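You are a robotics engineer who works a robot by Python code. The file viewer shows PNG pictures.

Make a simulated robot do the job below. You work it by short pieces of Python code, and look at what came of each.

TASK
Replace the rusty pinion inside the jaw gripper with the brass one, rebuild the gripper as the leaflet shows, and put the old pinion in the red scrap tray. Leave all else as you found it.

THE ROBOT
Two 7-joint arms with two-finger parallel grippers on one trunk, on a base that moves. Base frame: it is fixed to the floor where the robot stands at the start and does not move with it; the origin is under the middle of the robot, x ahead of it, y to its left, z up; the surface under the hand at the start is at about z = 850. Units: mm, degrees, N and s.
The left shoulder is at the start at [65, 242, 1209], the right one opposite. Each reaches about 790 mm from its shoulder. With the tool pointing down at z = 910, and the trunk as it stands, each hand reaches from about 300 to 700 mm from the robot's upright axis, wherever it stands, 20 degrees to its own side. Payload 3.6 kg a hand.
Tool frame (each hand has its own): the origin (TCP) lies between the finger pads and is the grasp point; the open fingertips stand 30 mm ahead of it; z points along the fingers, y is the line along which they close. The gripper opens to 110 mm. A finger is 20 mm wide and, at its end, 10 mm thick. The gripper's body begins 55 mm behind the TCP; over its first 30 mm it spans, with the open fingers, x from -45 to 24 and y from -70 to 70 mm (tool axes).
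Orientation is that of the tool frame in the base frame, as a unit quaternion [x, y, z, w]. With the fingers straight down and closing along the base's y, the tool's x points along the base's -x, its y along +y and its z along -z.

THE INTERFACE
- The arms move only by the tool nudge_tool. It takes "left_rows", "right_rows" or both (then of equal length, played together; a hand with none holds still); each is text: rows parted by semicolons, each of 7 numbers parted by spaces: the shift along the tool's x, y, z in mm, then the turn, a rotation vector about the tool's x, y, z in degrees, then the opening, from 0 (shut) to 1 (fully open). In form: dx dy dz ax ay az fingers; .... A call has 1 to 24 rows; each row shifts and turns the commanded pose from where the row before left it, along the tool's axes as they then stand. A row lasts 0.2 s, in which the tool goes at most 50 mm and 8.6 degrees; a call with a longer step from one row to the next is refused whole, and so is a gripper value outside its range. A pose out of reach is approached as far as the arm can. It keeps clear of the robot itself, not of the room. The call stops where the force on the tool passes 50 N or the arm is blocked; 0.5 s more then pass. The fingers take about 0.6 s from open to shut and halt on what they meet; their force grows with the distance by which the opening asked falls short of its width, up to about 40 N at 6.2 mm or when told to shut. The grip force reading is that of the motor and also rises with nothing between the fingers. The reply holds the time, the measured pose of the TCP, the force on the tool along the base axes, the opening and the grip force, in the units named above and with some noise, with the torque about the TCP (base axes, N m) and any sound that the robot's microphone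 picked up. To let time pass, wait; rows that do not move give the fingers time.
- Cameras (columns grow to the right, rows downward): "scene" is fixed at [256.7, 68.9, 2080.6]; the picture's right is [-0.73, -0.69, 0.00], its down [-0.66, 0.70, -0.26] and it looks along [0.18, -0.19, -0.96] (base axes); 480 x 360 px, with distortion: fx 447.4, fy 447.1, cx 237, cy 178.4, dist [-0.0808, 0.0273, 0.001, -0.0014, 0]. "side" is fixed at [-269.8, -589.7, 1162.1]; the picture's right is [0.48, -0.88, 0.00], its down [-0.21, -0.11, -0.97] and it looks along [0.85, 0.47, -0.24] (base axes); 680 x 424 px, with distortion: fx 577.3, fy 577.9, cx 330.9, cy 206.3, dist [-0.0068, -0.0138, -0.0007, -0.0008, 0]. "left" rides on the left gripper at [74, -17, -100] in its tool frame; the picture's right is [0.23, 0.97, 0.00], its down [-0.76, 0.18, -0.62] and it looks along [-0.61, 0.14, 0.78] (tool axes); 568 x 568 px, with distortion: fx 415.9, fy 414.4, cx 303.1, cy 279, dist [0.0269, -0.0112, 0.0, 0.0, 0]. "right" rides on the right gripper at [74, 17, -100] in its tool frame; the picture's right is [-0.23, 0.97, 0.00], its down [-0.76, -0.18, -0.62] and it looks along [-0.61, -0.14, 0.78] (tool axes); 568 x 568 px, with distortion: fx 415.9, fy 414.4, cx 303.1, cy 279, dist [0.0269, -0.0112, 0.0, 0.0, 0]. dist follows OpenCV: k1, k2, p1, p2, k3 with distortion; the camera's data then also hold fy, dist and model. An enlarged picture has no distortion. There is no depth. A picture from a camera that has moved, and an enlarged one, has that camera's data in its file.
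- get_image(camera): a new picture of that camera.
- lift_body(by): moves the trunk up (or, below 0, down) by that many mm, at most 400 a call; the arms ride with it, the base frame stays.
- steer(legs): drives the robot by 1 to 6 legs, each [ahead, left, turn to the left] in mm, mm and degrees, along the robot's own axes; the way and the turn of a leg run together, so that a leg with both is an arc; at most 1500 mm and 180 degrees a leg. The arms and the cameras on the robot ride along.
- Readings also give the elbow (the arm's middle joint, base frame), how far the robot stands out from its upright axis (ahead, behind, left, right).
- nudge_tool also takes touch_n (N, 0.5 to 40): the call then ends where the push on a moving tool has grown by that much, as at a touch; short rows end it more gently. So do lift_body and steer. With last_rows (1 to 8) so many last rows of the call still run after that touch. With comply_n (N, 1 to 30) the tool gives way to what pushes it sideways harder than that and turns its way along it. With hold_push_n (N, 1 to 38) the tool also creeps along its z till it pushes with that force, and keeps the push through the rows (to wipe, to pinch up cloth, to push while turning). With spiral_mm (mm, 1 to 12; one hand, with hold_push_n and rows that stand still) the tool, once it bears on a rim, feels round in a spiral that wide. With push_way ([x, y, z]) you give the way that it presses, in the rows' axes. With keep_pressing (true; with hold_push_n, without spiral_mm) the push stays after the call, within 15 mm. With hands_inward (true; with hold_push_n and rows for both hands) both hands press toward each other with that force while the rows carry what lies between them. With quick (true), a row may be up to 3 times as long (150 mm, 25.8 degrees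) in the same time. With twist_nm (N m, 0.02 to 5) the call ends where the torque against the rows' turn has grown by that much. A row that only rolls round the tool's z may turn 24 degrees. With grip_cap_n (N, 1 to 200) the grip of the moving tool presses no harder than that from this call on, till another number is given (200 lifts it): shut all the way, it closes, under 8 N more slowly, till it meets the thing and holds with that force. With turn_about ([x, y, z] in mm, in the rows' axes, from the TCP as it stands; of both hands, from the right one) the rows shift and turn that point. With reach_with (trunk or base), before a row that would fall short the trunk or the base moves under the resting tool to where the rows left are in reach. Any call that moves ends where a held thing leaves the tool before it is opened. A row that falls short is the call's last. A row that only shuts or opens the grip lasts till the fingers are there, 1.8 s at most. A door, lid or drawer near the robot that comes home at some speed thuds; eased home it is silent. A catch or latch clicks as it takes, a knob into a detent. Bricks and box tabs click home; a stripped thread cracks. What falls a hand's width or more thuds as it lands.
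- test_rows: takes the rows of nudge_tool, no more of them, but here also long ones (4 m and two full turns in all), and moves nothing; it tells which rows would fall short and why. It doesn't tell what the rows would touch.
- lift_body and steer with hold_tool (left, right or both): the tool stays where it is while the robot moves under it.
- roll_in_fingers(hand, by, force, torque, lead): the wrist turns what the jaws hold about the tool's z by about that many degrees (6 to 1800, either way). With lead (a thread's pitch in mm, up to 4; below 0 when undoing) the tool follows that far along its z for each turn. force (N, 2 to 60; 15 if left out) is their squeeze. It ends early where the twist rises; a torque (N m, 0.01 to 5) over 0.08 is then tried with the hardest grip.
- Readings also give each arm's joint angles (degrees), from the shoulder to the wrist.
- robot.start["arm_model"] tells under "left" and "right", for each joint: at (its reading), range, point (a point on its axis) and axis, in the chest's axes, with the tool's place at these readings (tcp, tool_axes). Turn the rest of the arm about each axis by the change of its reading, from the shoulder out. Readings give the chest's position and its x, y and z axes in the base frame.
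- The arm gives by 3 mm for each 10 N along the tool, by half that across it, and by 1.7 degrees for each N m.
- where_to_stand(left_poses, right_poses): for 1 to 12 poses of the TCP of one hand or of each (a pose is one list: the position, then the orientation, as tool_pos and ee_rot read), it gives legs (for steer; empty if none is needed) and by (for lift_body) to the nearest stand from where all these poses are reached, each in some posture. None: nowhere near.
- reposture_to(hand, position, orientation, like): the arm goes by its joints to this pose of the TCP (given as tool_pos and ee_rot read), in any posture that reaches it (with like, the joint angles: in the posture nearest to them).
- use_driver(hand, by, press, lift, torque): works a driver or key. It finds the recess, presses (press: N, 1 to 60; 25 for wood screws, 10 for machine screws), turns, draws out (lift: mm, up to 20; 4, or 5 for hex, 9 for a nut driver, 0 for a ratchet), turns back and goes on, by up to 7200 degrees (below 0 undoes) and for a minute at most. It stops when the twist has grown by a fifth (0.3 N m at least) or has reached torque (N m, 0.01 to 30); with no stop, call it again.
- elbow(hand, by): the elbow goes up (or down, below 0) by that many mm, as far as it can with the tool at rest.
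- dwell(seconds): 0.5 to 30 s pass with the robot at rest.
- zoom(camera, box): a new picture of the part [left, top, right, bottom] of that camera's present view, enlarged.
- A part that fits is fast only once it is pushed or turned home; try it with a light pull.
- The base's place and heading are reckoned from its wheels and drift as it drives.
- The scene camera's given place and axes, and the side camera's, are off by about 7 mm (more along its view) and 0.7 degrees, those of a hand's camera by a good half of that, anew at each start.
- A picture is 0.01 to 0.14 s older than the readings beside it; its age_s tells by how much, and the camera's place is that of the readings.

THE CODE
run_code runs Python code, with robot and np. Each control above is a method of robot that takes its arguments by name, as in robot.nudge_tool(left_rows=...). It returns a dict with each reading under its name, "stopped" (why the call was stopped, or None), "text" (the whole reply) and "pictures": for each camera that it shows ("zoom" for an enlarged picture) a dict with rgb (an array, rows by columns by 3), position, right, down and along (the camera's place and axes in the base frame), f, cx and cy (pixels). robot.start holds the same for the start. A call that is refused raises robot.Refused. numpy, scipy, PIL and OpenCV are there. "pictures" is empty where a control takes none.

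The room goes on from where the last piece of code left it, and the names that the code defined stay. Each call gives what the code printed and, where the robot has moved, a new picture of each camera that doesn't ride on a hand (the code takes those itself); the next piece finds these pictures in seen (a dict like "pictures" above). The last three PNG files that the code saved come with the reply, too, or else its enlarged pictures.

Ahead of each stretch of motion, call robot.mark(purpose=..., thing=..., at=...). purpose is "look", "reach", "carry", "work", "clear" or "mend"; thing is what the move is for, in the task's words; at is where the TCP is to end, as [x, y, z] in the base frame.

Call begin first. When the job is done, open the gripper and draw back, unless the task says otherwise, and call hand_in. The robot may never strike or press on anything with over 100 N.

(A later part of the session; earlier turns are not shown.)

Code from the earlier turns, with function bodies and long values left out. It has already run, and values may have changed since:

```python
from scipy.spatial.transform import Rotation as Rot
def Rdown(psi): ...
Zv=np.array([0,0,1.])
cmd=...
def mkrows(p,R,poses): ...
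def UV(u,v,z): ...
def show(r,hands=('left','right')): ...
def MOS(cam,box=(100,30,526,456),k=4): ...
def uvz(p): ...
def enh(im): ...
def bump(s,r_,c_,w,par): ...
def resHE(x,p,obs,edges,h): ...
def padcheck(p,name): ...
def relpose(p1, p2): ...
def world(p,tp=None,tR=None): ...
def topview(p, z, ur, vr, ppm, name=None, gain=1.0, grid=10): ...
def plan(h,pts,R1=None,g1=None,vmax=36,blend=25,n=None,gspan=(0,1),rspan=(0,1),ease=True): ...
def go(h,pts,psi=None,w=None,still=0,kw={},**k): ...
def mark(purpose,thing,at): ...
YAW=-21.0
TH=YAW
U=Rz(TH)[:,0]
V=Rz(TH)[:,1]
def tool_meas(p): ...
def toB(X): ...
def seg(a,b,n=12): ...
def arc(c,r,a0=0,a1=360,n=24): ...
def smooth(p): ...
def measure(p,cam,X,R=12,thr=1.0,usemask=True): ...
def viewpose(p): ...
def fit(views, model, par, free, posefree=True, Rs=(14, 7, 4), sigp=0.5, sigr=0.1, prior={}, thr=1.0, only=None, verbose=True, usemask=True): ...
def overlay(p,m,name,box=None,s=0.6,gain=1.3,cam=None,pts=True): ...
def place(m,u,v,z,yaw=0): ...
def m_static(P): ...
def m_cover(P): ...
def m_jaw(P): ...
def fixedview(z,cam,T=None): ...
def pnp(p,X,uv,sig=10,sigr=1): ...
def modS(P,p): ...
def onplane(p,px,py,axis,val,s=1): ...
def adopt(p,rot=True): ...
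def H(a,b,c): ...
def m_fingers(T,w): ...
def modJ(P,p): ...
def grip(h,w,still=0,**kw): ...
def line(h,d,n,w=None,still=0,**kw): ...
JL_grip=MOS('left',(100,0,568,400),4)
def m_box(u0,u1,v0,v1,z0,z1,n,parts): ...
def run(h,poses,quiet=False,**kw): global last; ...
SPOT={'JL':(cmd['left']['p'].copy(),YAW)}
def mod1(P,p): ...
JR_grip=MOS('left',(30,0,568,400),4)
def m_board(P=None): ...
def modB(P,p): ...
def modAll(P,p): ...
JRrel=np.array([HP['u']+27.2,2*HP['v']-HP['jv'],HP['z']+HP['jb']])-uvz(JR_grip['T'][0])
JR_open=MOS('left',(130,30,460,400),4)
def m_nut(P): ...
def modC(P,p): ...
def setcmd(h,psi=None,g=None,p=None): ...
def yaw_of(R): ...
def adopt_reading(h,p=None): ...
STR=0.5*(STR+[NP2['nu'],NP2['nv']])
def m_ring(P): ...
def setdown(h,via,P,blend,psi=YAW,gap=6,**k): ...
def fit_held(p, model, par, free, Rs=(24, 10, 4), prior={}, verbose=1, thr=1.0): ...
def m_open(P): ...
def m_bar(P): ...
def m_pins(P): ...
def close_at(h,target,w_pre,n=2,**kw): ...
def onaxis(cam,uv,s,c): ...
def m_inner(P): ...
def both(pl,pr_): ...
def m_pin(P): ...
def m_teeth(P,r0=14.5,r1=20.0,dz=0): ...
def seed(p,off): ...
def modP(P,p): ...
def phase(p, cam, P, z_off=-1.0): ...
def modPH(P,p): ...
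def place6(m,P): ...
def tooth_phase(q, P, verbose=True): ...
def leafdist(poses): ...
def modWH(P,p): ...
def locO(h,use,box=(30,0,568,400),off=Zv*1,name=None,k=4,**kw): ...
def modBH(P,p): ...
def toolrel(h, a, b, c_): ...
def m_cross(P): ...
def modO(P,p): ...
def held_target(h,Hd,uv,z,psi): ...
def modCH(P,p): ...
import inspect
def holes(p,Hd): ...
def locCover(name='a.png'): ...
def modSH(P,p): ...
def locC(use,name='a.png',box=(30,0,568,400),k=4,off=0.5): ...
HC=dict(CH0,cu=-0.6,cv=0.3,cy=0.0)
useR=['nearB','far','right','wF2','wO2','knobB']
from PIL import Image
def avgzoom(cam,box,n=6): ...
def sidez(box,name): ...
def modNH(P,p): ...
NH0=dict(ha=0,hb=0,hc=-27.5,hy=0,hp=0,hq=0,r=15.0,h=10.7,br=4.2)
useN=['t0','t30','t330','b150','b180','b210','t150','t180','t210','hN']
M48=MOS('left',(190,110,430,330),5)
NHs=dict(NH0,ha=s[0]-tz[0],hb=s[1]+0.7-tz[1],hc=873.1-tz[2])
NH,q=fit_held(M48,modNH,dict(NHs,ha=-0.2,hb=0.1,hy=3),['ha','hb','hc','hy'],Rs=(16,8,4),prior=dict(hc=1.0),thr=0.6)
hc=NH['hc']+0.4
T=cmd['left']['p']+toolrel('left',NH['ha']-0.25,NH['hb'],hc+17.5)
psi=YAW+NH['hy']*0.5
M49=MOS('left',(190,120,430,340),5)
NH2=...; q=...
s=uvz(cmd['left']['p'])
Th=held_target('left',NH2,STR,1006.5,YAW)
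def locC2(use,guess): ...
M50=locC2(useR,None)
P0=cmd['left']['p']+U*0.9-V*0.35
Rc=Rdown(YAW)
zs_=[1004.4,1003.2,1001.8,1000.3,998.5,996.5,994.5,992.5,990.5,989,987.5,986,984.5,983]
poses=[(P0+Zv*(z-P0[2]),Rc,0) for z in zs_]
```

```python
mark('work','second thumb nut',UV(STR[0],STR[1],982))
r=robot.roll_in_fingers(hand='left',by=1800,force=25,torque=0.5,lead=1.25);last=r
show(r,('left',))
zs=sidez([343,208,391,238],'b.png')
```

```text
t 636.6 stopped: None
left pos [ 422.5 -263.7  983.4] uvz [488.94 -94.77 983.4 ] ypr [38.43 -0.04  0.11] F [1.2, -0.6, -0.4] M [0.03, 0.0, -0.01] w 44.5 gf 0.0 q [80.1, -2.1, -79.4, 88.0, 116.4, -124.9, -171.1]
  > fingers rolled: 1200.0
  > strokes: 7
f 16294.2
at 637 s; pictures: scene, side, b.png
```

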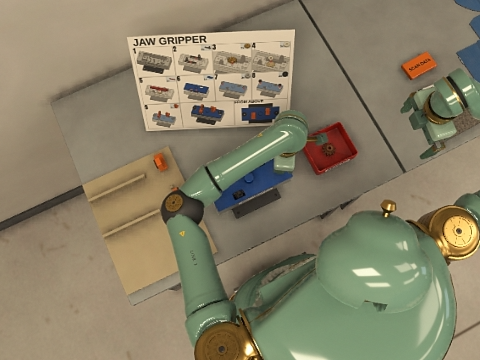

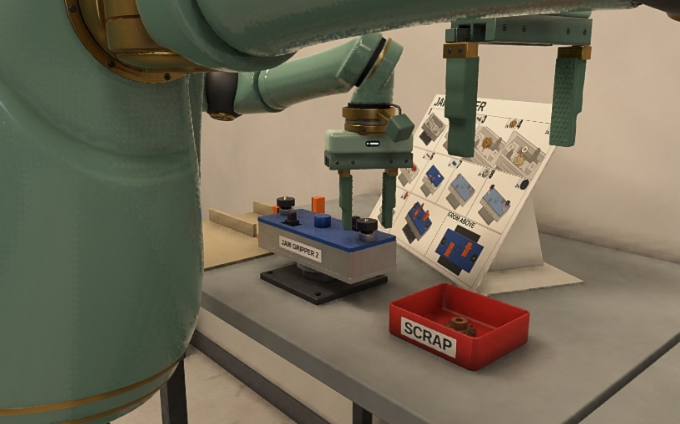

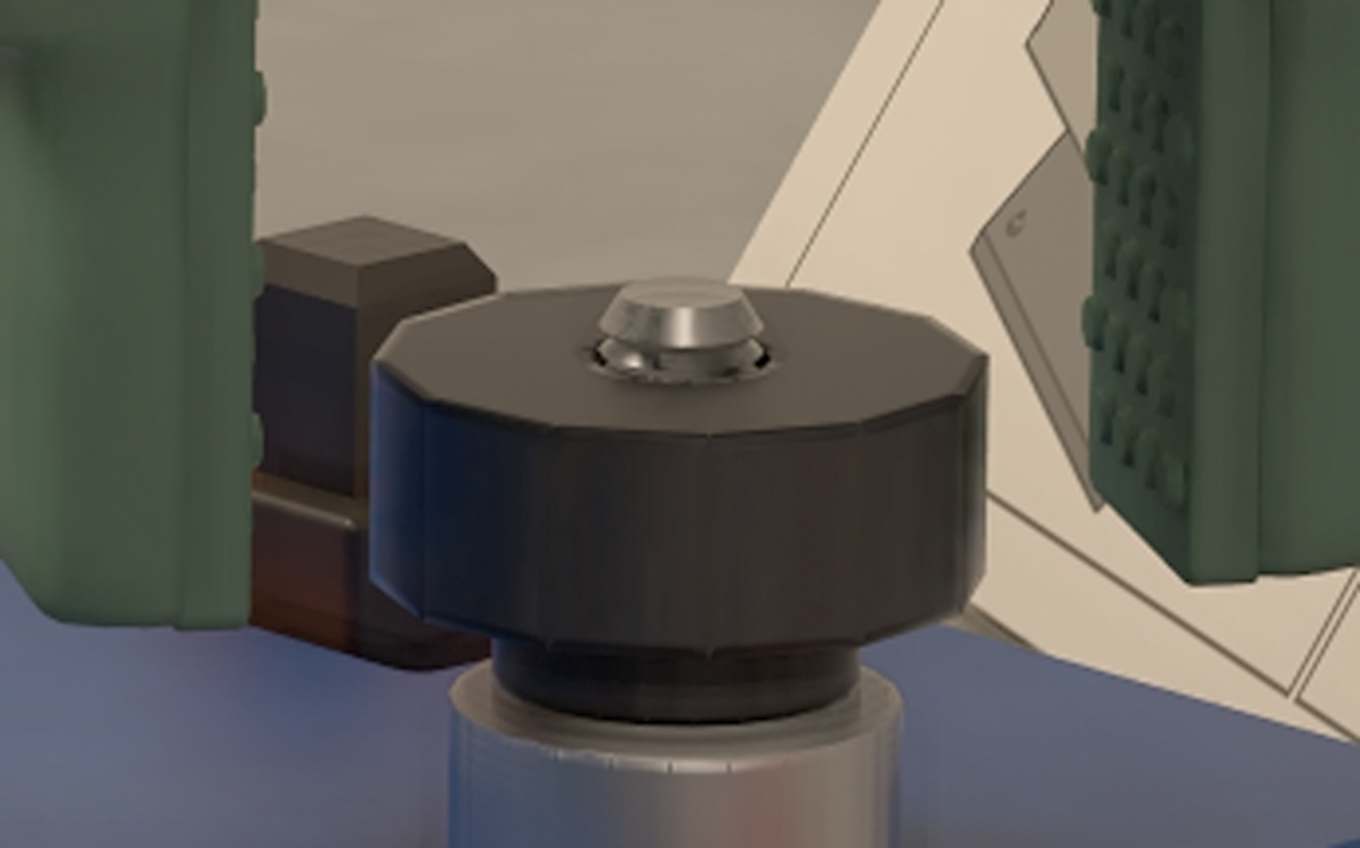

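```python
r=robot.roll_in_fingers(hand='left',by=720,force=25,torque=0.5,lead=1.25);last=r
show(r,('left',))
zs=sidez([343,208,391,238],'b.png')
```

```text
t 669.5 stopped: the twist at the wrist rose to the torque asked for
left pos [ 421.9 -263.8  983.5] uvz [488.42 -95.08 983.5 ] ypr [109.06  -0.16  -0.03] F [0.2, -0.2, -0.4] M [-0.01, -0.02, 0.04] w 45.3 gf 0.1 q [89.5, -1.1, -89.7, 88.2, 118.2, -110.1, -106.3]
  > fingers rolled: 333.0
  > strokes: 4
  > stopped: the twist at the wrist rose to the torque asked for
f 16294.2
at 670 s; pictures: scene, side, b.png
```

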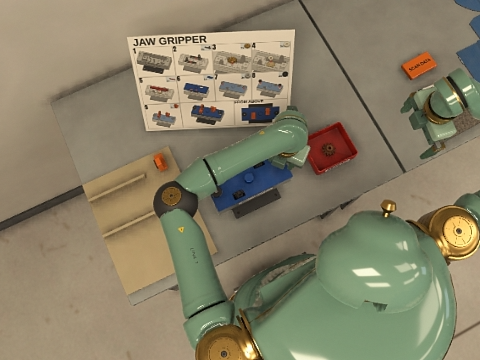

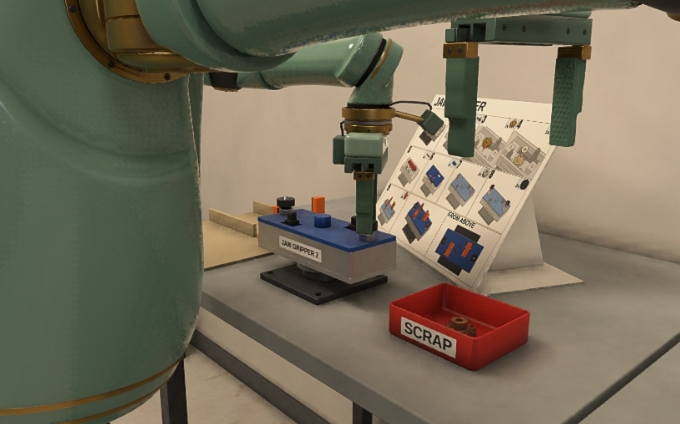

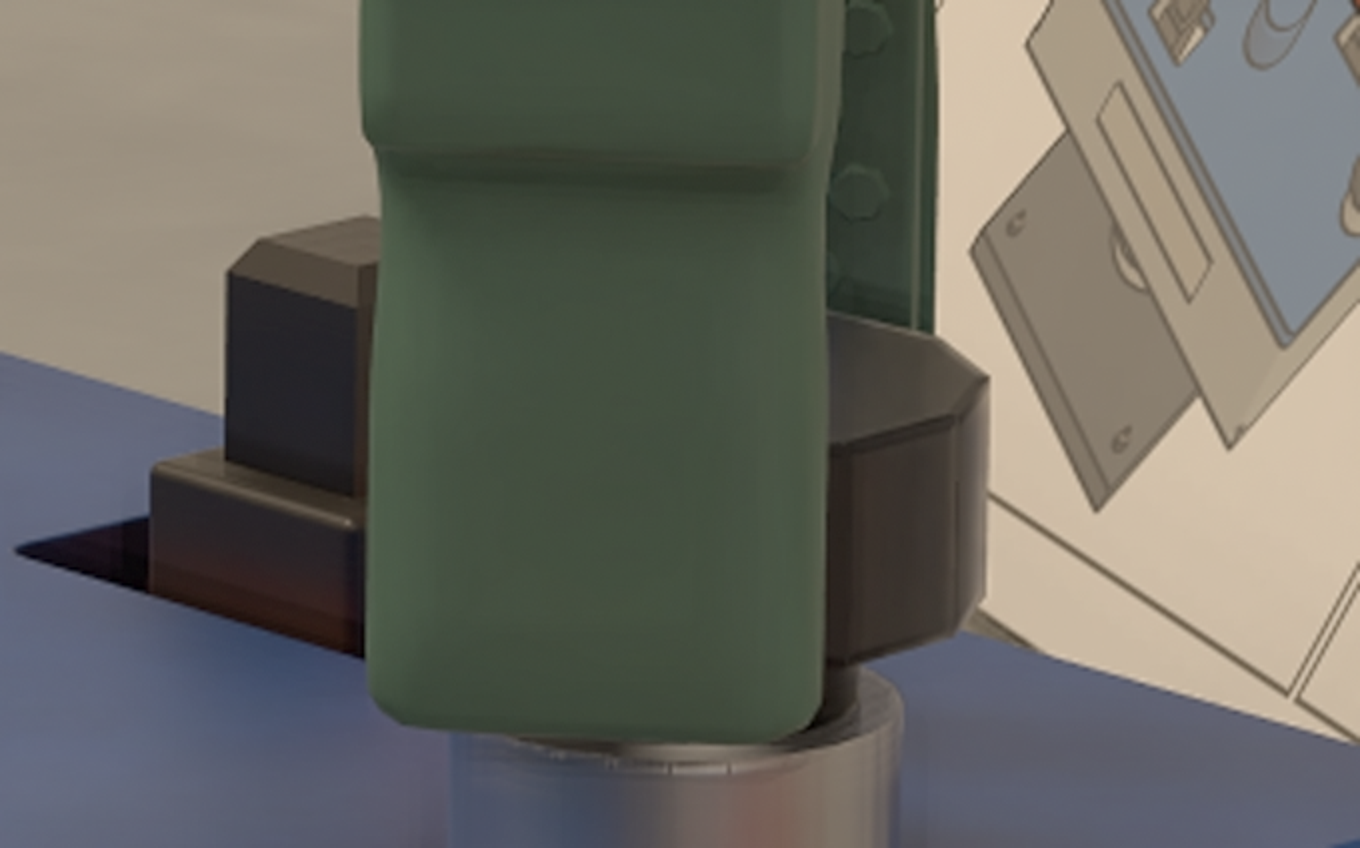

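```python
pp=MOS('left',(190,120,430,340),3)
adopt_reading('left',pp);cmd['left']['g']=45/110;t=uvz(cmd['left']['p']);print(t,yaw_of(cmd['left']['R']))
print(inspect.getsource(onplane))
sc=seen['scene']
for px in((147,131),(290,124)): print(uvz(onplane(sc,px,852)))
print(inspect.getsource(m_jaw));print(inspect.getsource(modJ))
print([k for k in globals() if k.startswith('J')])
def toimg(p,name,s=0.5):
    im=Image.fromarray(np.clip(p['rgb'],0,255).astype(np.uint8));im.resize((int(im.width*s),int(im.height*s))).save(name)
print(JR_grip['rgb'].shape,JR_open['rgb'].shape,JL_grip['rgb'].shape)
toimg(JR_grip,'a.png',min(1,900/JR_grip['rgb'].shape[1]));toimg(JR_open,'b.png',min(1,900/JR_open['rgb'].shape[1]));toimg(JL_grip,'c.png',min(1,900/JL_grip['rgb'].shape[1]))
```

```text
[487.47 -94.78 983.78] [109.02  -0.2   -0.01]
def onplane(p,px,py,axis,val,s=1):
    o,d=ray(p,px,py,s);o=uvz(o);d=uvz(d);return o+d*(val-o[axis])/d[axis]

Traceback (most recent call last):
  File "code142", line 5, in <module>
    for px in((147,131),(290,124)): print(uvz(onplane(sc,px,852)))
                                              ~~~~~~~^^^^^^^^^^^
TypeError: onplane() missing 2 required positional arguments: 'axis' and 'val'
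at 670 s; pictures: 1349_zoom.png, 1350_zoom.png, 1351_zoom.png
```

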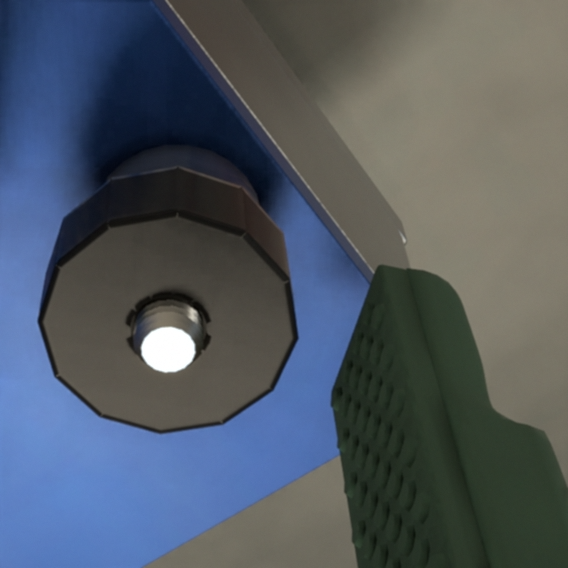

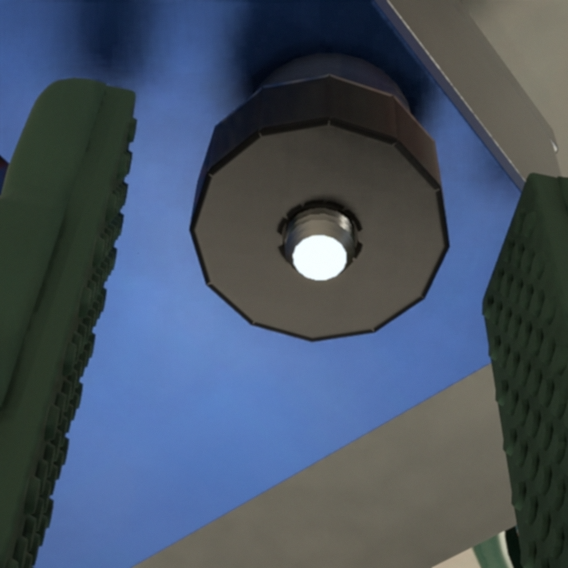

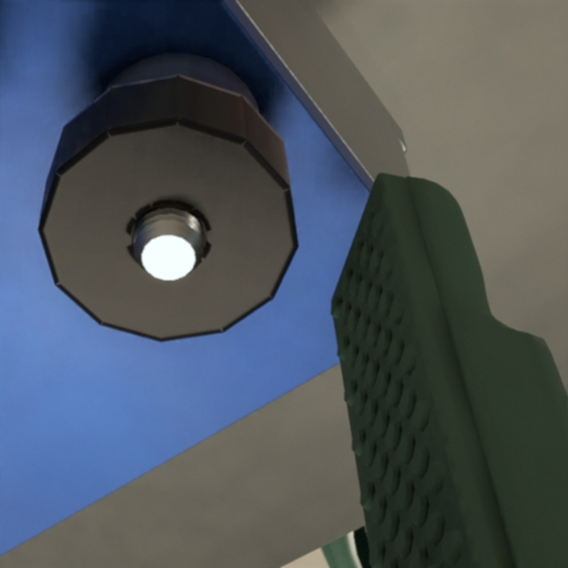

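```python
for px in((147,131),(290,124)): print(onplane(sc,px[0],px[1],2,852))
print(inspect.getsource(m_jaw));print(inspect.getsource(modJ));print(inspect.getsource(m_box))
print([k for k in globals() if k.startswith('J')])
def toimg(p,name,s=0.5):
    im=Image.fromarray(np.clip(p['rgb'],0,255).astype(np.uint8));im.resize((int(im.width*s),int(im.height*s))).save(name)
print(JR_grip['rgb'].shape,JR_open['rgb'].shape,JL_grip['rgb'].shape)
toimg(JR_grip,'a.png',min(1,900/JR_grip['rgb'].shape[1]));toimg(JR_open,'b.png',min(1,900/JR_open['rgb'].shape[1]));toimg(JL_grip,'c.png',min(1,900/JL_grip['rgb'].shape[1]))
```

```text
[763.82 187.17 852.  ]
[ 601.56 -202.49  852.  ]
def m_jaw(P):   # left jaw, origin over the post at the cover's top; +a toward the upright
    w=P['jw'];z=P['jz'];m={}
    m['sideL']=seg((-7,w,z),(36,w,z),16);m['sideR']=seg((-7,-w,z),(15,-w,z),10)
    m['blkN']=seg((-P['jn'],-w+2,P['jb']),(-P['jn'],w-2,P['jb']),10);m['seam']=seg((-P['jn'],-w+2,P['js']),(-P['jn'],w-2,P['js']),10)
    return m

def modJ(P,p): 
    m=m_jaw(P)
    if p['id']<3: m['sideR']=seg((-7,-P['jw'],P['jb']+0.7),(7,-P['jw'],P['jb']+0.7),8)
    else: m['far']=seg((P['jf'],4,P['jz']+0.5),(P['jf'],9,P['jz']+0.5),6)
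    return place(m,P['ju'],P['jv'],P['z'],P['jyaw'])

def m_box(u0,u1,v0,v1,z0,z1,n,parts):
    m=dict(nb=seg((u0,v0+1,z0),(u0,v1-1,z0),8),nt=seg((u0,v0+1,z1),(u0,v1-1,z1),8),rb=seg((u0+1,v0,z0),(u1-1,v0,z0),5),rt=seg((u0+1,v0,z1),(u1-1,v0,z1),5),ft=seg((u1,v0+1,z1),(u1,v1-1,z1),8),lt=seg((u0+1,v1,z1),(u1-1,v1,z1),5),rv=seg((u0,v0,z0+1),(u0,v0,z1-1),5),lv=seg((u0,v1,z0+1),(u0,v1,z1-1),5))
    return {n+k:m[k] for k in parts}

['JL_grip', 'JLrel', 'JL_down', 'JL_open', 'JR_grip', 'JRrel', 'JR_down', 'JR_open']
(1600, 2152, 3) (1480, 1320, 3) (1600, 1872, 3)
at 670 s; pictures: a.png, b.png, c.png
```

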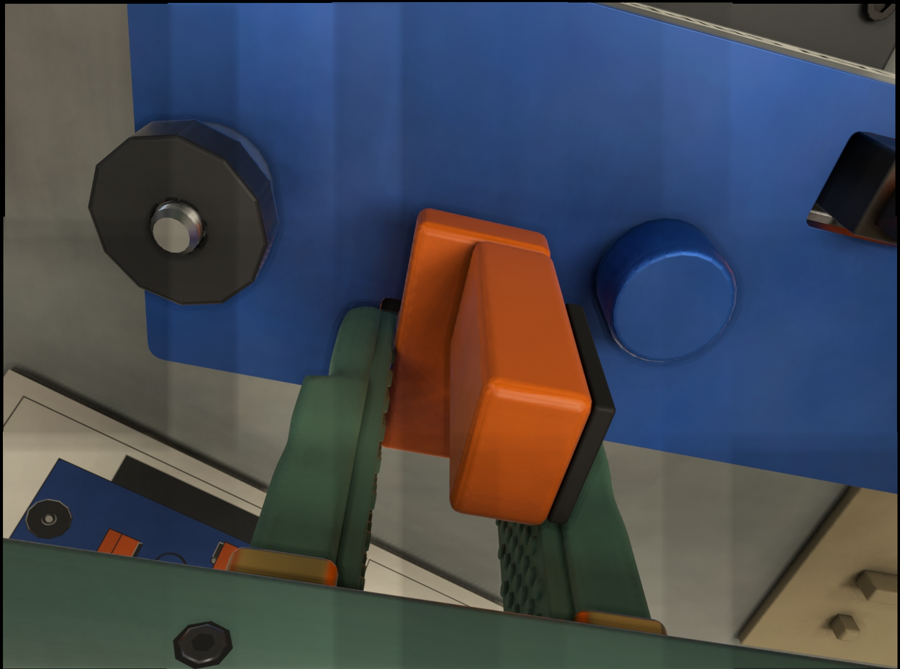

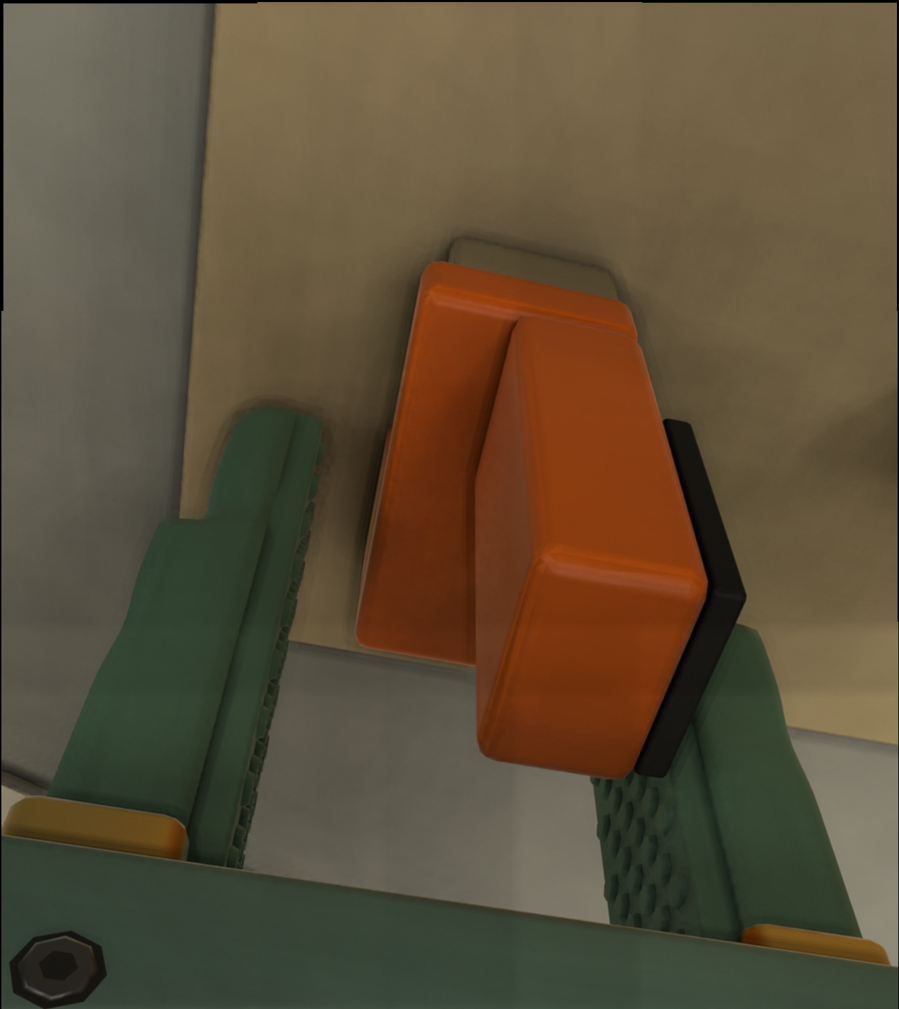

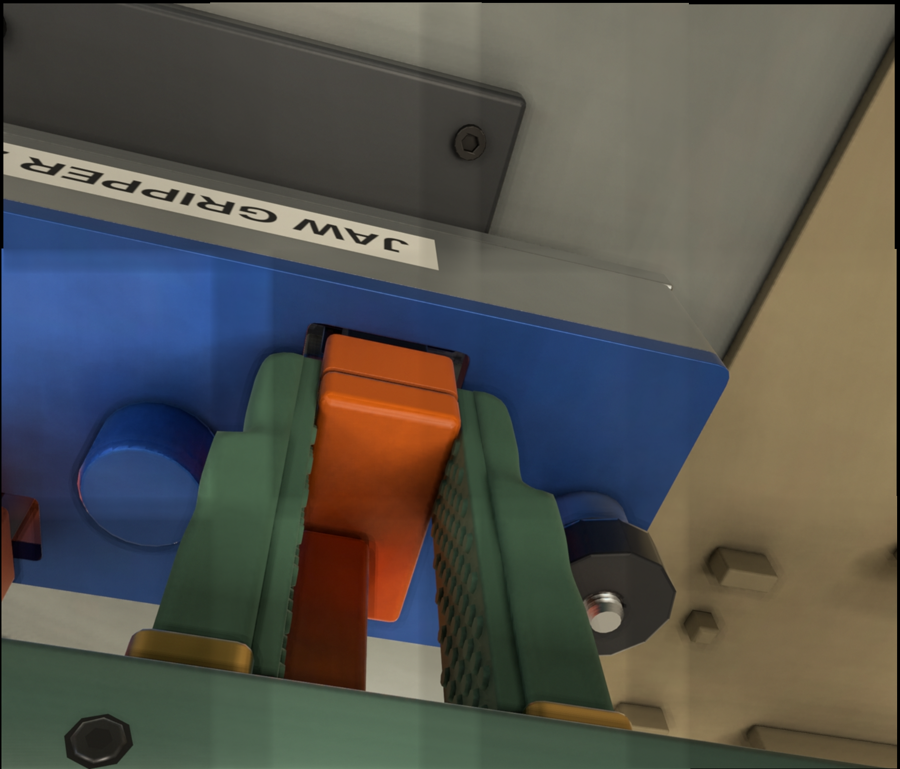

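```python
S=SPOT['JR'][0];s=uvz(S)
Tg=UV(s[0]+1.0,194.0,906)
mark('reach','right jaw',UV(s[0]+1.0,194.0,895))
R0=cmd['left']['R'];y0=yaw_of(R0)[0];tot=(YAW+360)-y0
# one continuous path, played in two calls
cs=dict(cmd['left'])
path=plan('left',[UV(t[0],t[1],1020),UV(s[0]+1.0,194,1020),Tg],None,None,blend=[16,55],n=200,ease=False)
Pp=np.array([cs['p']]+[q_[0] for q_ in path]);L=np.r_[0,np.cumsum(np.linalg.norm(np.diff(Pp,axis=0),axis=1))]
n1,n2=24,9
w1=np.r_[0.45,0.8,np.ones(20),0.8,0.45];w2=np.r_[0.5,np.ones(4),0.9,0.7,0.45,0.2]
Lmid=L[np.argmin(np.abs(Pp[:,2]-978)+1000*(L<100))]
sl=np.r_[np.cumsum(w1)/w1.sum()*Lmid,Lmid+np.cumsum(w2)/w2.sum()*(L[-1]-Lmid)]
a1=np.r_[0.6,np.ones(23)]*8.45;rest=tot-a1.sum();a2=np.r_[np.ones(4),np.zeros(5)]*rest/4;print(tot,rest/4)
ang=np.cumsum(np.r_[a1,a2])
tilt=Rot.from_matrix(R0.T@Rdown(y0)).as_rotvec()
poses=[]
for i,(l,a) in enumerate(zip(sl,ang)):
    P_=np.array([np.interp(l,L,Pp[:,k]) for k in range(3)]);f=min(1,(i+1)/6)
    R_=Rot.from_euler('z',a,degrees=True).as_matrix()@R0@Rot.from_rotvec(tilt*f).as_matrix()
    poses.append((P_,R_,(45-3*min(1,i/20))/110))
for P_,R_,g_ in poses: print(uvz(P_),yaw_of(R_)[0])
print(robot.test_rows(left_rows=mkrows(cmd['left']['p'],R0,poses[:24]))['text'])
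```

```text
229.97813203708876 7.639533009272199
[487.47 -94.78 991.58] 114.09186582654164
[ 487.5   -94.71 1005.46] 122.54186454472462
[ 492.16  -87.11 1018.94] 130.99186411745558
[ 501.17  -72.4  1020.  ] 139.4418645447313
[ 510.23  -57.61 1020.  ] 147.89186582654997
[ 519.29  -42.82 1020.  ] 156.34186796291124
[ 528.34  -28.02 1020.  ] 164.79186796291123
[ 537.4   -13.23 1020.  ] 173.24186796291124
[ 546.46    1.57 1020.  ] -178.30813203708877
[ 555.52   16.36 1020.  ] -169.85813203708878
[ 564.58   31.15 1020.  ] -161.40813203708876
[ 573.64   45.95 1020.  ] -152.95813203708875
[ 582.7    60.74 1020.  ] -144.50813203708873
[ 591.76   75.53 1020.  ] -136.05813203708877
[ 600.82   90.33 1020.  ] -127.60813203708878
[ 609.88  105.12 1020.  ] -119.15813203708879
[ 618.94  119.91 1020.  ] -110.70813203708876
[ 628.    134.71 1020.  ] -102.25813203708877
[ 637.05  149.5  1019.87] -93.80813203708878
[ 646.02  164.13 1017.65] -85.35813203708882
[ 654.24  177.57 1010.65] -76.90813203708882
[660.36 187.56 998.05] -68.45813203708884
[663.04 191.94 985.22] -60.00813203708883
[663.82 193.21 977.56] -51.558132037088846
[664.12 193.7  972.29] -43.918599027816676
[664.31 194.   961.69] -36.27906601854445
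[664.31 194.   951.09] -28.63953300927225
[664.31 194.   940.48] -21.000000000000014
[664.31 194.   929.87] -21.000000000000014
[664.31 194.   920.32] -21.000000000000014
[664.31 194.   912.9 ] -21.000000000000014
[664.31 194.   908.12] -21.000000000000014
[664.31 194.   906.  ] -21.000000000000014
every row is in reach
at 670 s; pictures: scene, side
```

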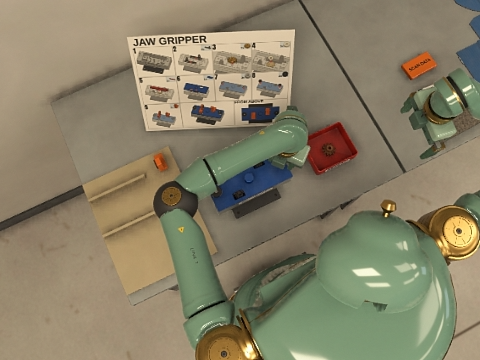

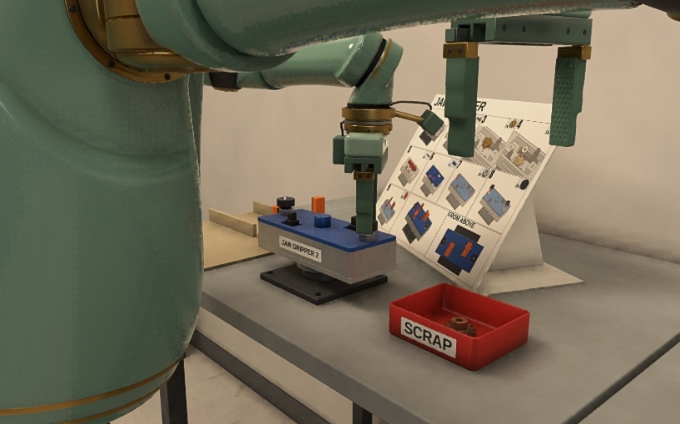

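```python
Lmid=L[np.argmin(np.abs(Pp[:,2]-1000)+1000*(L<100))]
w2=np.r_[0.5,0.8,0.9,0.9,1.3,1.4,1.2,0.8,0.45,0.2]
sl=np.r_[np.cumsum(w1)/w1.sum()*Lmid,Lmid+np.cumsum(w2)/w2.sum()*(L[-1]-Lmid)]
a2=np.r_[np.ones(4),np.zeros(6)]*rest/4;ang=np.cumsum(np.r_[a1,a2]);poses=[]
for i,(l,a) in enumerate(zip(sl,ang)):
    P_=np.array([np.interp(l,L,Pp[:,k]) for k in range(3)]);f=min(1,(i+1)/6)
    R_=Rot.from_euler('z',a,degrees=True).as_matrix()@R0@Rot.from_rotvec(tilt*f).as_matrix()
    poses.append((P_,R_,(45-3*min(1,i/20))/110))
for P_,R_,g_ in poses[23:]: print(uvz(P_),yaw_of(R_)[0])
r=run('left',poses[:24])
err=np.array(r['left_tool_pos'])-cmd['left']['p']
assert not r['stopped'] and np.linalg.norm(err)<4.5
r=run('left',poses[24:])
M52=MOS('left',(130,60,490,400),4);M52['id']=52;toimg(M52,'a.png',0.65)
zs=sidez([343,208,391,238],'b.png')
```

```text
[659.96 186.91 999.23] -51.558132037088846
[661.34 189.16 994.3 ] -43.918599027816676
[662.94 191.77 985.9 ] -36.27906601854445
[663.95 193.41 976.01] -28.63953300927225
[664.28 193.96 965.95] -21.000000000000014
[664.31 194.   951.39] -21.000000000000014
[664.31 194.   935.7 ] -21.000000000000014
[664.31 194.   922.25] -21.000000000000014
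[664.31 194.   913.28] -21.000000000000014
[664.31 194.   908.24] -21.000000000000014
[664.31 194.   906.  ] -21.000000000000014
t 674.8 stopped: None
left pos [683.2 -60.1 999.7] uvz [659.36 188.73 999.7 ] ypr [-51.44   0.2    0.16] F [-0.3, 0.0, 0.2] M [0.0, 0.01, 0.01] w 43.4 gf 0.0 q [110.2, 25.0, -120.3, 70.8, 135.1, -85.3, 32.1]
  > left joints allow a turn about the tool's z of: [220.0, -150.0]
   meas-cmd (uvz) [-0.6   1.82  0.47]
t 677.0 stopped: None
left pos [689.5 -54.5 906. ] uvz [663.23 196.21 906.  ] ypr [-21.2    0.25   0.07] F [-0.1, 0.0, 0.4] M [0.02, 0.03, 0.01] w 43.4 gf 0.1 q [101.5, 23.3, -122.5, 65.9, 128.9, -75.7, 57.2]
  > left joints allow a turn about the tool's z of: [240.0, -120.0]
   meas-cmd (uvz) [-1.07  2.21  0.  ]
f 16294.2
at 677 s; pictures: scene, side, a.png, b.png
```

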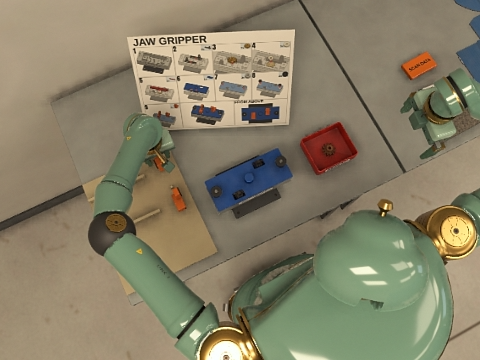

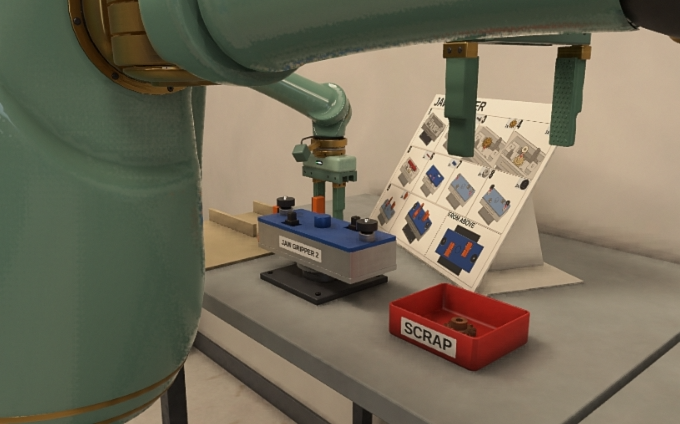

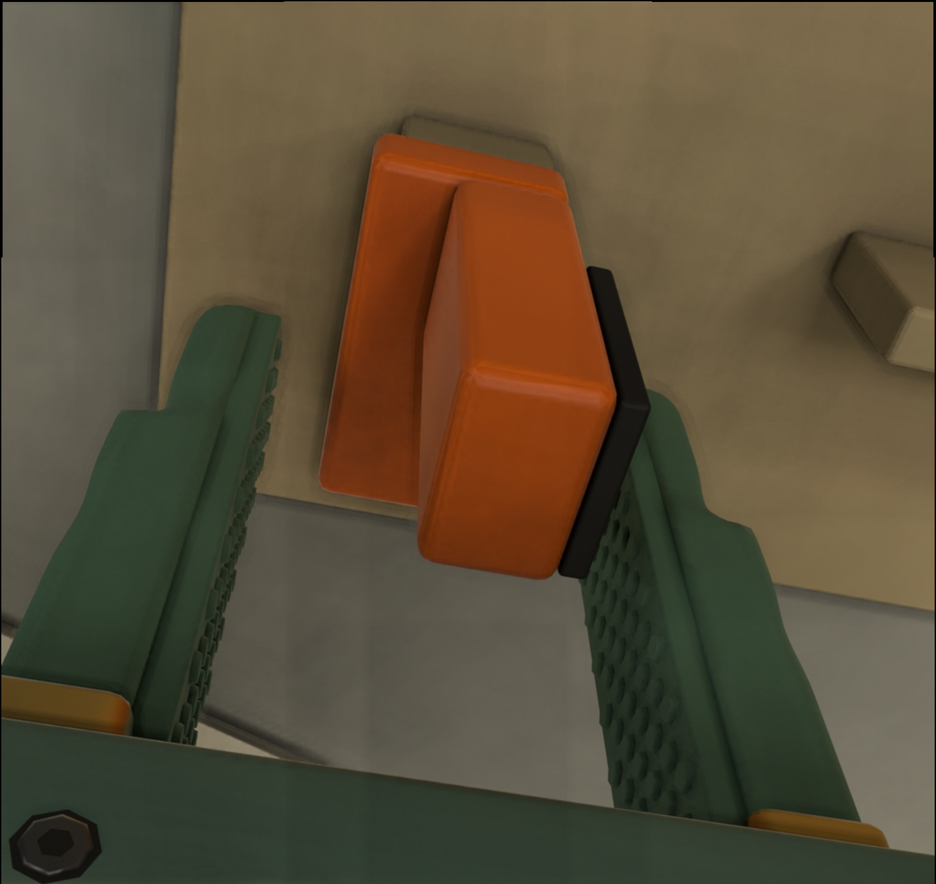

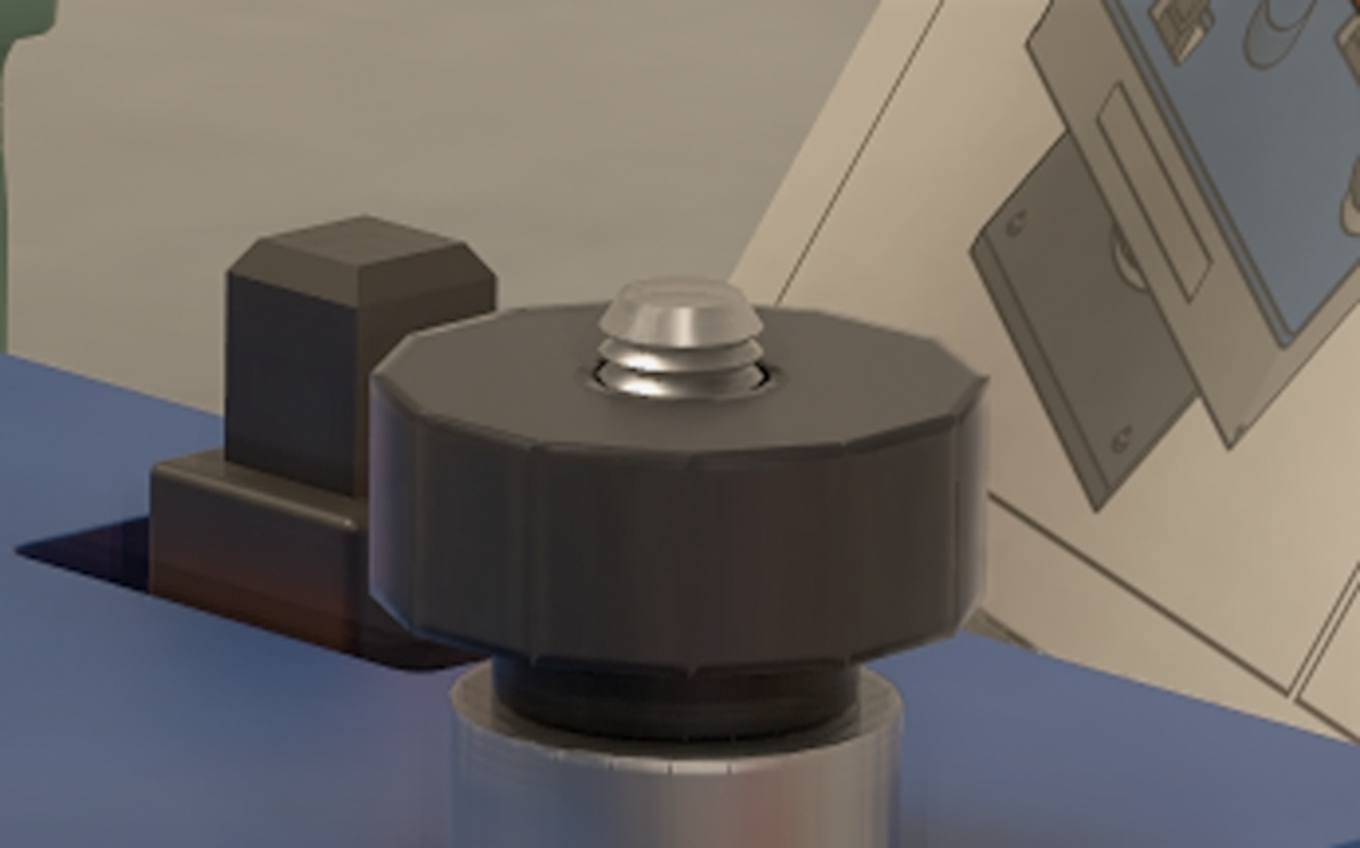

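```python
def modJR(P,p):
    # origin: socket centre at the block's bottom, +a away from the robot; the upright is on the -a side, pad on +b
    e=-P['je'];w=P['jw'];m={}
    m['endB']=seg((e,-9,P['z1']),(e,9,P['z1']),12)
    m['sideA']=seg((e+3,-w,P['z1']),(-16,-w,P['z1']),12)
    m['farT']=seg((P['jn'],-9,P['z2']),(P['jn'],-3,P['z2']),6)
    m['upV']=seg((e,w-0.3,P['z2']+4),(e,w-0.3,P['z2']+18),10)
    m['padV']=seg((P['pa0'],P['pb'],P['pz0']+2),(P['pa0'],P['pb'],P['pz1']-2),14)
    m['padB']=seg((P['pa0'],w+0.6,P['pz0']),(P['pa0'],P['pb']-0.5,P['pz0']),3)
    m['padT']=seg((P['pa0']+2,P['pb'],P['pz1']),(P['pa1']-2,P['pb'],P['pz1']),14)
    m['topF']=seg((P['ua1'],P['ub0']+2.5,P['z3']),(P['ua1'],w-3,P['z3']),10)
    m['topA']=seg((P['ua1'],P['ub0'],P['z3']-14),(P['ua1'],P['ub0'],P['z3']-3),8)
    m=place6(m,P);return {k:m[k] for k in P.get('use',m)}
JR0=dict(je=38.8,jw=12.0,jn=10,z1=13.6,z2=21.3,z3=71,pa0=-38.3,pa1=-16.2,pb=15,pz0=41,pz1=70,ua1=-15.7,ub0=-2,ha=3.55,hb=0,hc=-37.1,hy=0,hp=0,hq=0)
print(uvz(JR_grip['T'][0]),yaw_of(JR_grip['T'][1]),JRrel if np.size(JRrel)<20 else type(JRrel))
q=dict(JR_grip);q['T']=(np.zeros(3),Rdown(TH));q.pop('obs',None);overlay(q,modJR(JR0,q),'a.png',s=0.6)
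```

```text
[511.35 -42.58 981.55] [-20.94   0.28   0.04] [  3.57   0.11 -37.06]
at 677 s; pictures: a.png
```

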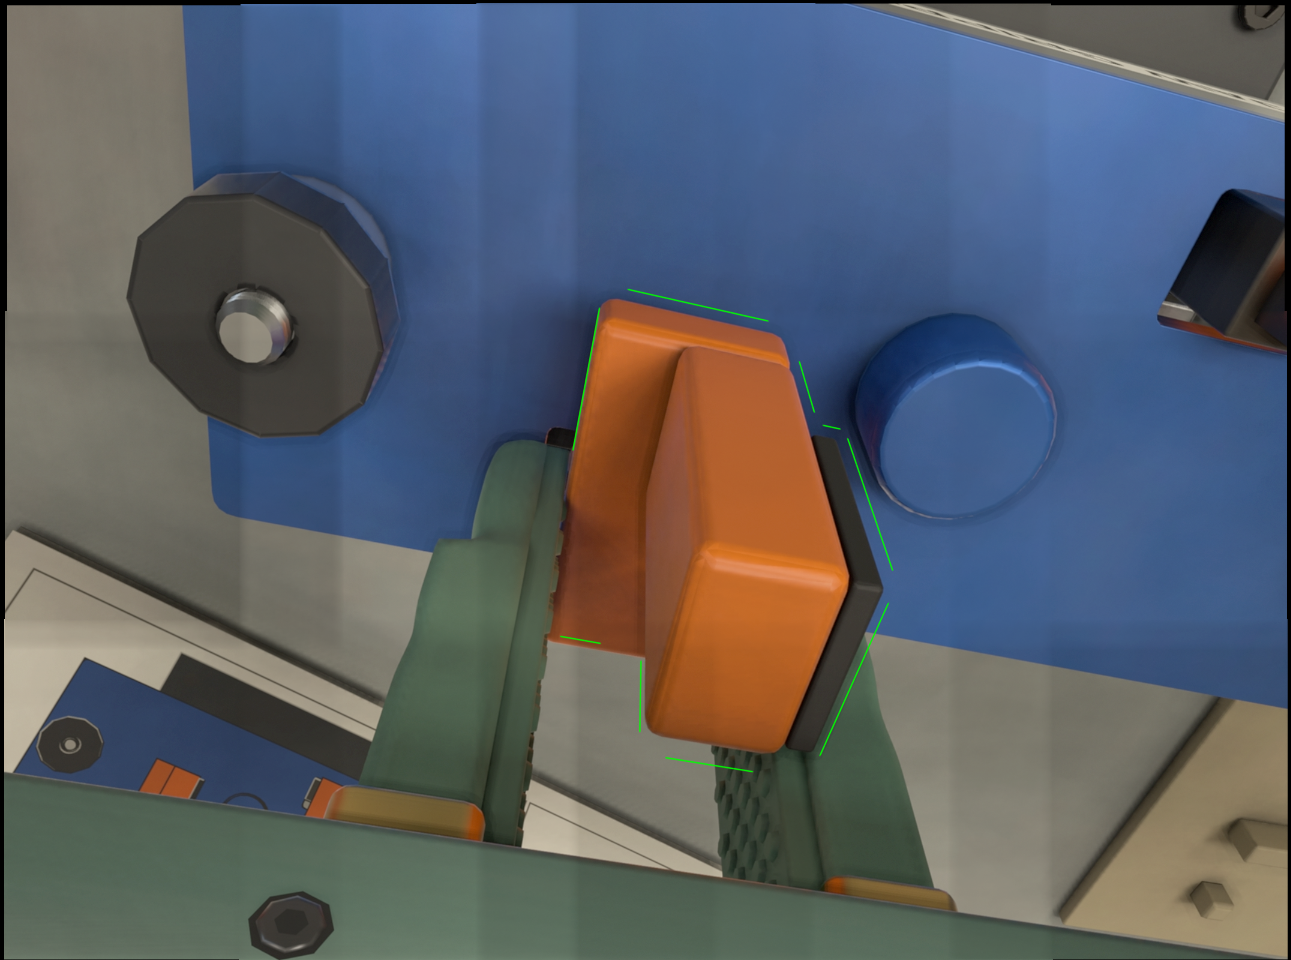

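```python
def modJR(P,p):
    e=-P['je'];w=P['jw'];m={}
    m['endB']=seg((e,-9,P['z1']),(e,8,P['z1']),12)
    m['sideA']=seg((e+3,-w,P['z1']),(-16,-w,P['z1']),12)
    m['farT']=seg((P['jn'],-9,P['z2']),(P['jn'],-1,P['z2']),8)
    m['upV']=seg((e,P['ub1'],P['z2']+5),(e,P['ub1'],P['z2']+17),10)
    m['padV']=seg((P['pa0'],P['pb'],P['pz0']+2),(P['pa0'],P['pb'],P['pz1']-2),14)
    m['padB']=seg((P['pa0'],P['pb']-2.3,P['pz0']),(P['pa0'],P['pb']-0.7,P['pz0']),3)
    m['padT']=seg((P['pa0']+2,P['pb2'],P['pz1']),(P['pa1']-2,P['pb2'],P['pz1']),14)
    m['topF']=seg((P['ua1'],P['ub0']+2.5,P['z3']),(P['ua1'],w-3.5,P['z3']),10)
    m['topA']=seg((P['ua1'],P['ub0'],P['z3']-14),(P['ua1'],P['ub0'],P['z3']-4),8)
    m=place6(m,P);return {k:m[k] for k in P.get('use',m)}
JRm=dict(je=37.3,jw=12.0,jn=10.4,z1=13.6,z2=21.3,z3=70.5,pa0=-37.3,pa1=-17,pb=14.2,pb2=14.2,pz0=41,pz1=70,ua1=-17.0,ub0=-1.7,ub1=11.0,ha=514.92,hb=-42.47,hc=944.5,hy=0.08,hp=0,hq=0)
shape=['je','jw','jn','ub1','pb','pb2','pz0','ua1','ub0']
g=dict(JR_grip)
JRm=fit([g],modJR,JRm,shape,posefree=False,Rs=(16,8,4),thr=0.6,verbose=2)
overlay(g,modJR(JRm,g),'a.png',box=None,s=0.6) if False else overlay(g,modJR(JRm,g),'a.png',s=0.5)
JH=dict(JRm,ha=3.57+0.1,hb=-2.2,hc=-37.1-11.2,hy=0)
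q=dict(M52);q['T']=(np.zeros(3),Rdown(TH));overlay(q,modJR(JH,q),'b.png',s=0.65)
```

```text
view 0 tcp [511.35 -42.58 981.55] ypr [-20.94   0.28   0.04] vs reading [0.23 0.48 0.29] sd  n 78 mad 0.08
     {'endB': (12, -0.0), 'sideA': (12, 0.0), 'farT': (8, 0.0), 'upV': (10, 0.0), 'padV': (14, -0.0), 'padB': (3, 0.3), 'padT': (3, -0.0), 'topF': (8, 0.3), 'topA': (8, -0.0)}
  je=37.49(0.03), jw=12.12(0.03), jn=11.01(0.06), ub1=11.17(0.04), pb=14.10(0.03), pb2=14.08(0.05), pz0=41.68(0.16), ua1=-17.60(0.04), ub0=-2.09(0.03)
at 677 s; pictures: a.png, b.png
```

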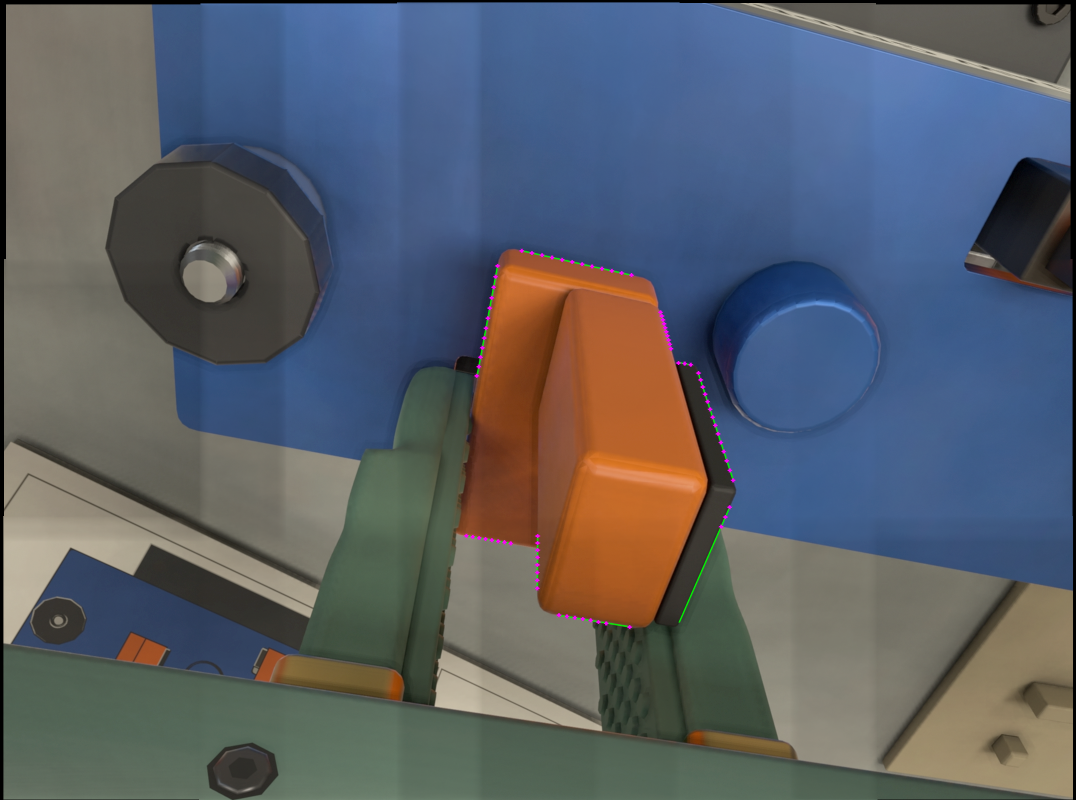

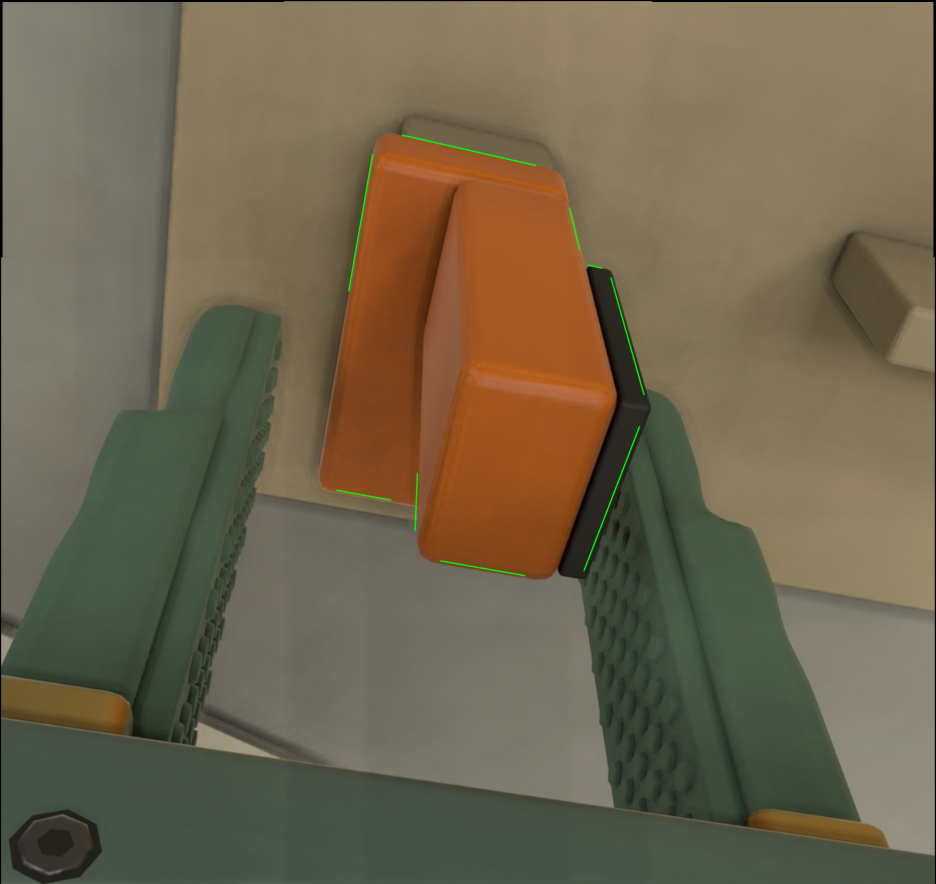

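```python
free6=['ha','hb','hc','hy','hp','hq'];pr6=dict(hy=1,hp=0.5,hq=0.5)
JH,q=fit_held(M52,modJR,JH,free6,Rs=(12,6,4),prior=pr6,thr=0.6)
assert abs(JH['ha']-3.7)<2 and abs(JH['hb']+2)<2 and abs(JH['hc']+48)<2.5
adopt_reading('left',M52)
T=cmd['left']['p']+toolrel('left',JH['ha']-1.5,JH['hb'],JH['hc']+35.5);print(uvz(T))
psi=yaw_of(cmd['left']['R'])[0]+JH['hy'];print(psi)
poses=plan('left',[T],Rdown(psi),31/110,n=4,gspan=(0.2,1))
r=run('left',poses+[(T,Rdown(psi),31/110),(T,Rdown(psi),0)],grip_cap_n=200)
M53=MOS('left',(130,60,490,400),4);M53['id']=53
JH1,q=fit_held(M53,modJR,dict(JRm,ha=1.5,hb=0,hc=-35.5,hy=0),free6,Rs=(24,10,4),prior=pr6,thr=0.6)
overlay(q,modJR(JH1,q),'a.png',s=0.65)
```

```text
held: {'ha': 3.49, 'hb': -2.12, 'hc': -47.35, 'hy': 0.15, 'hp': -0.16, 'hq': -0.09} n 76 mad 0.11
[665.51 193.75 894.36]
-21.03113734902796
t 679.0 stopped: None
left pos [691.5 -58.9 892.7] uvz [666.68 192.82 892.7 ] ypr [-20.87  -0.13  -0.09] F [0.5, 1.7, 0.3] M [0.02, -0.01, 0.01] w 23.5 gf 39.8 q [99.9, 22.5, -122.2, 64.3, 127.8, -74.4, 56.8]
  > left joints allow a turn about the tool's z of: [240.0, -120.0]
   meas-cmd (uvz) [ 1.17 -0.93 -1.66]
held: {'ha': 0.68, 'hb': 0.17, 'hc': -36.52, 'hy': -0.25, 'hp': 0.24, 'hq': 0.41} n 76 mad 0.11
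at 679 s; pictures: scene, side, a.png
```

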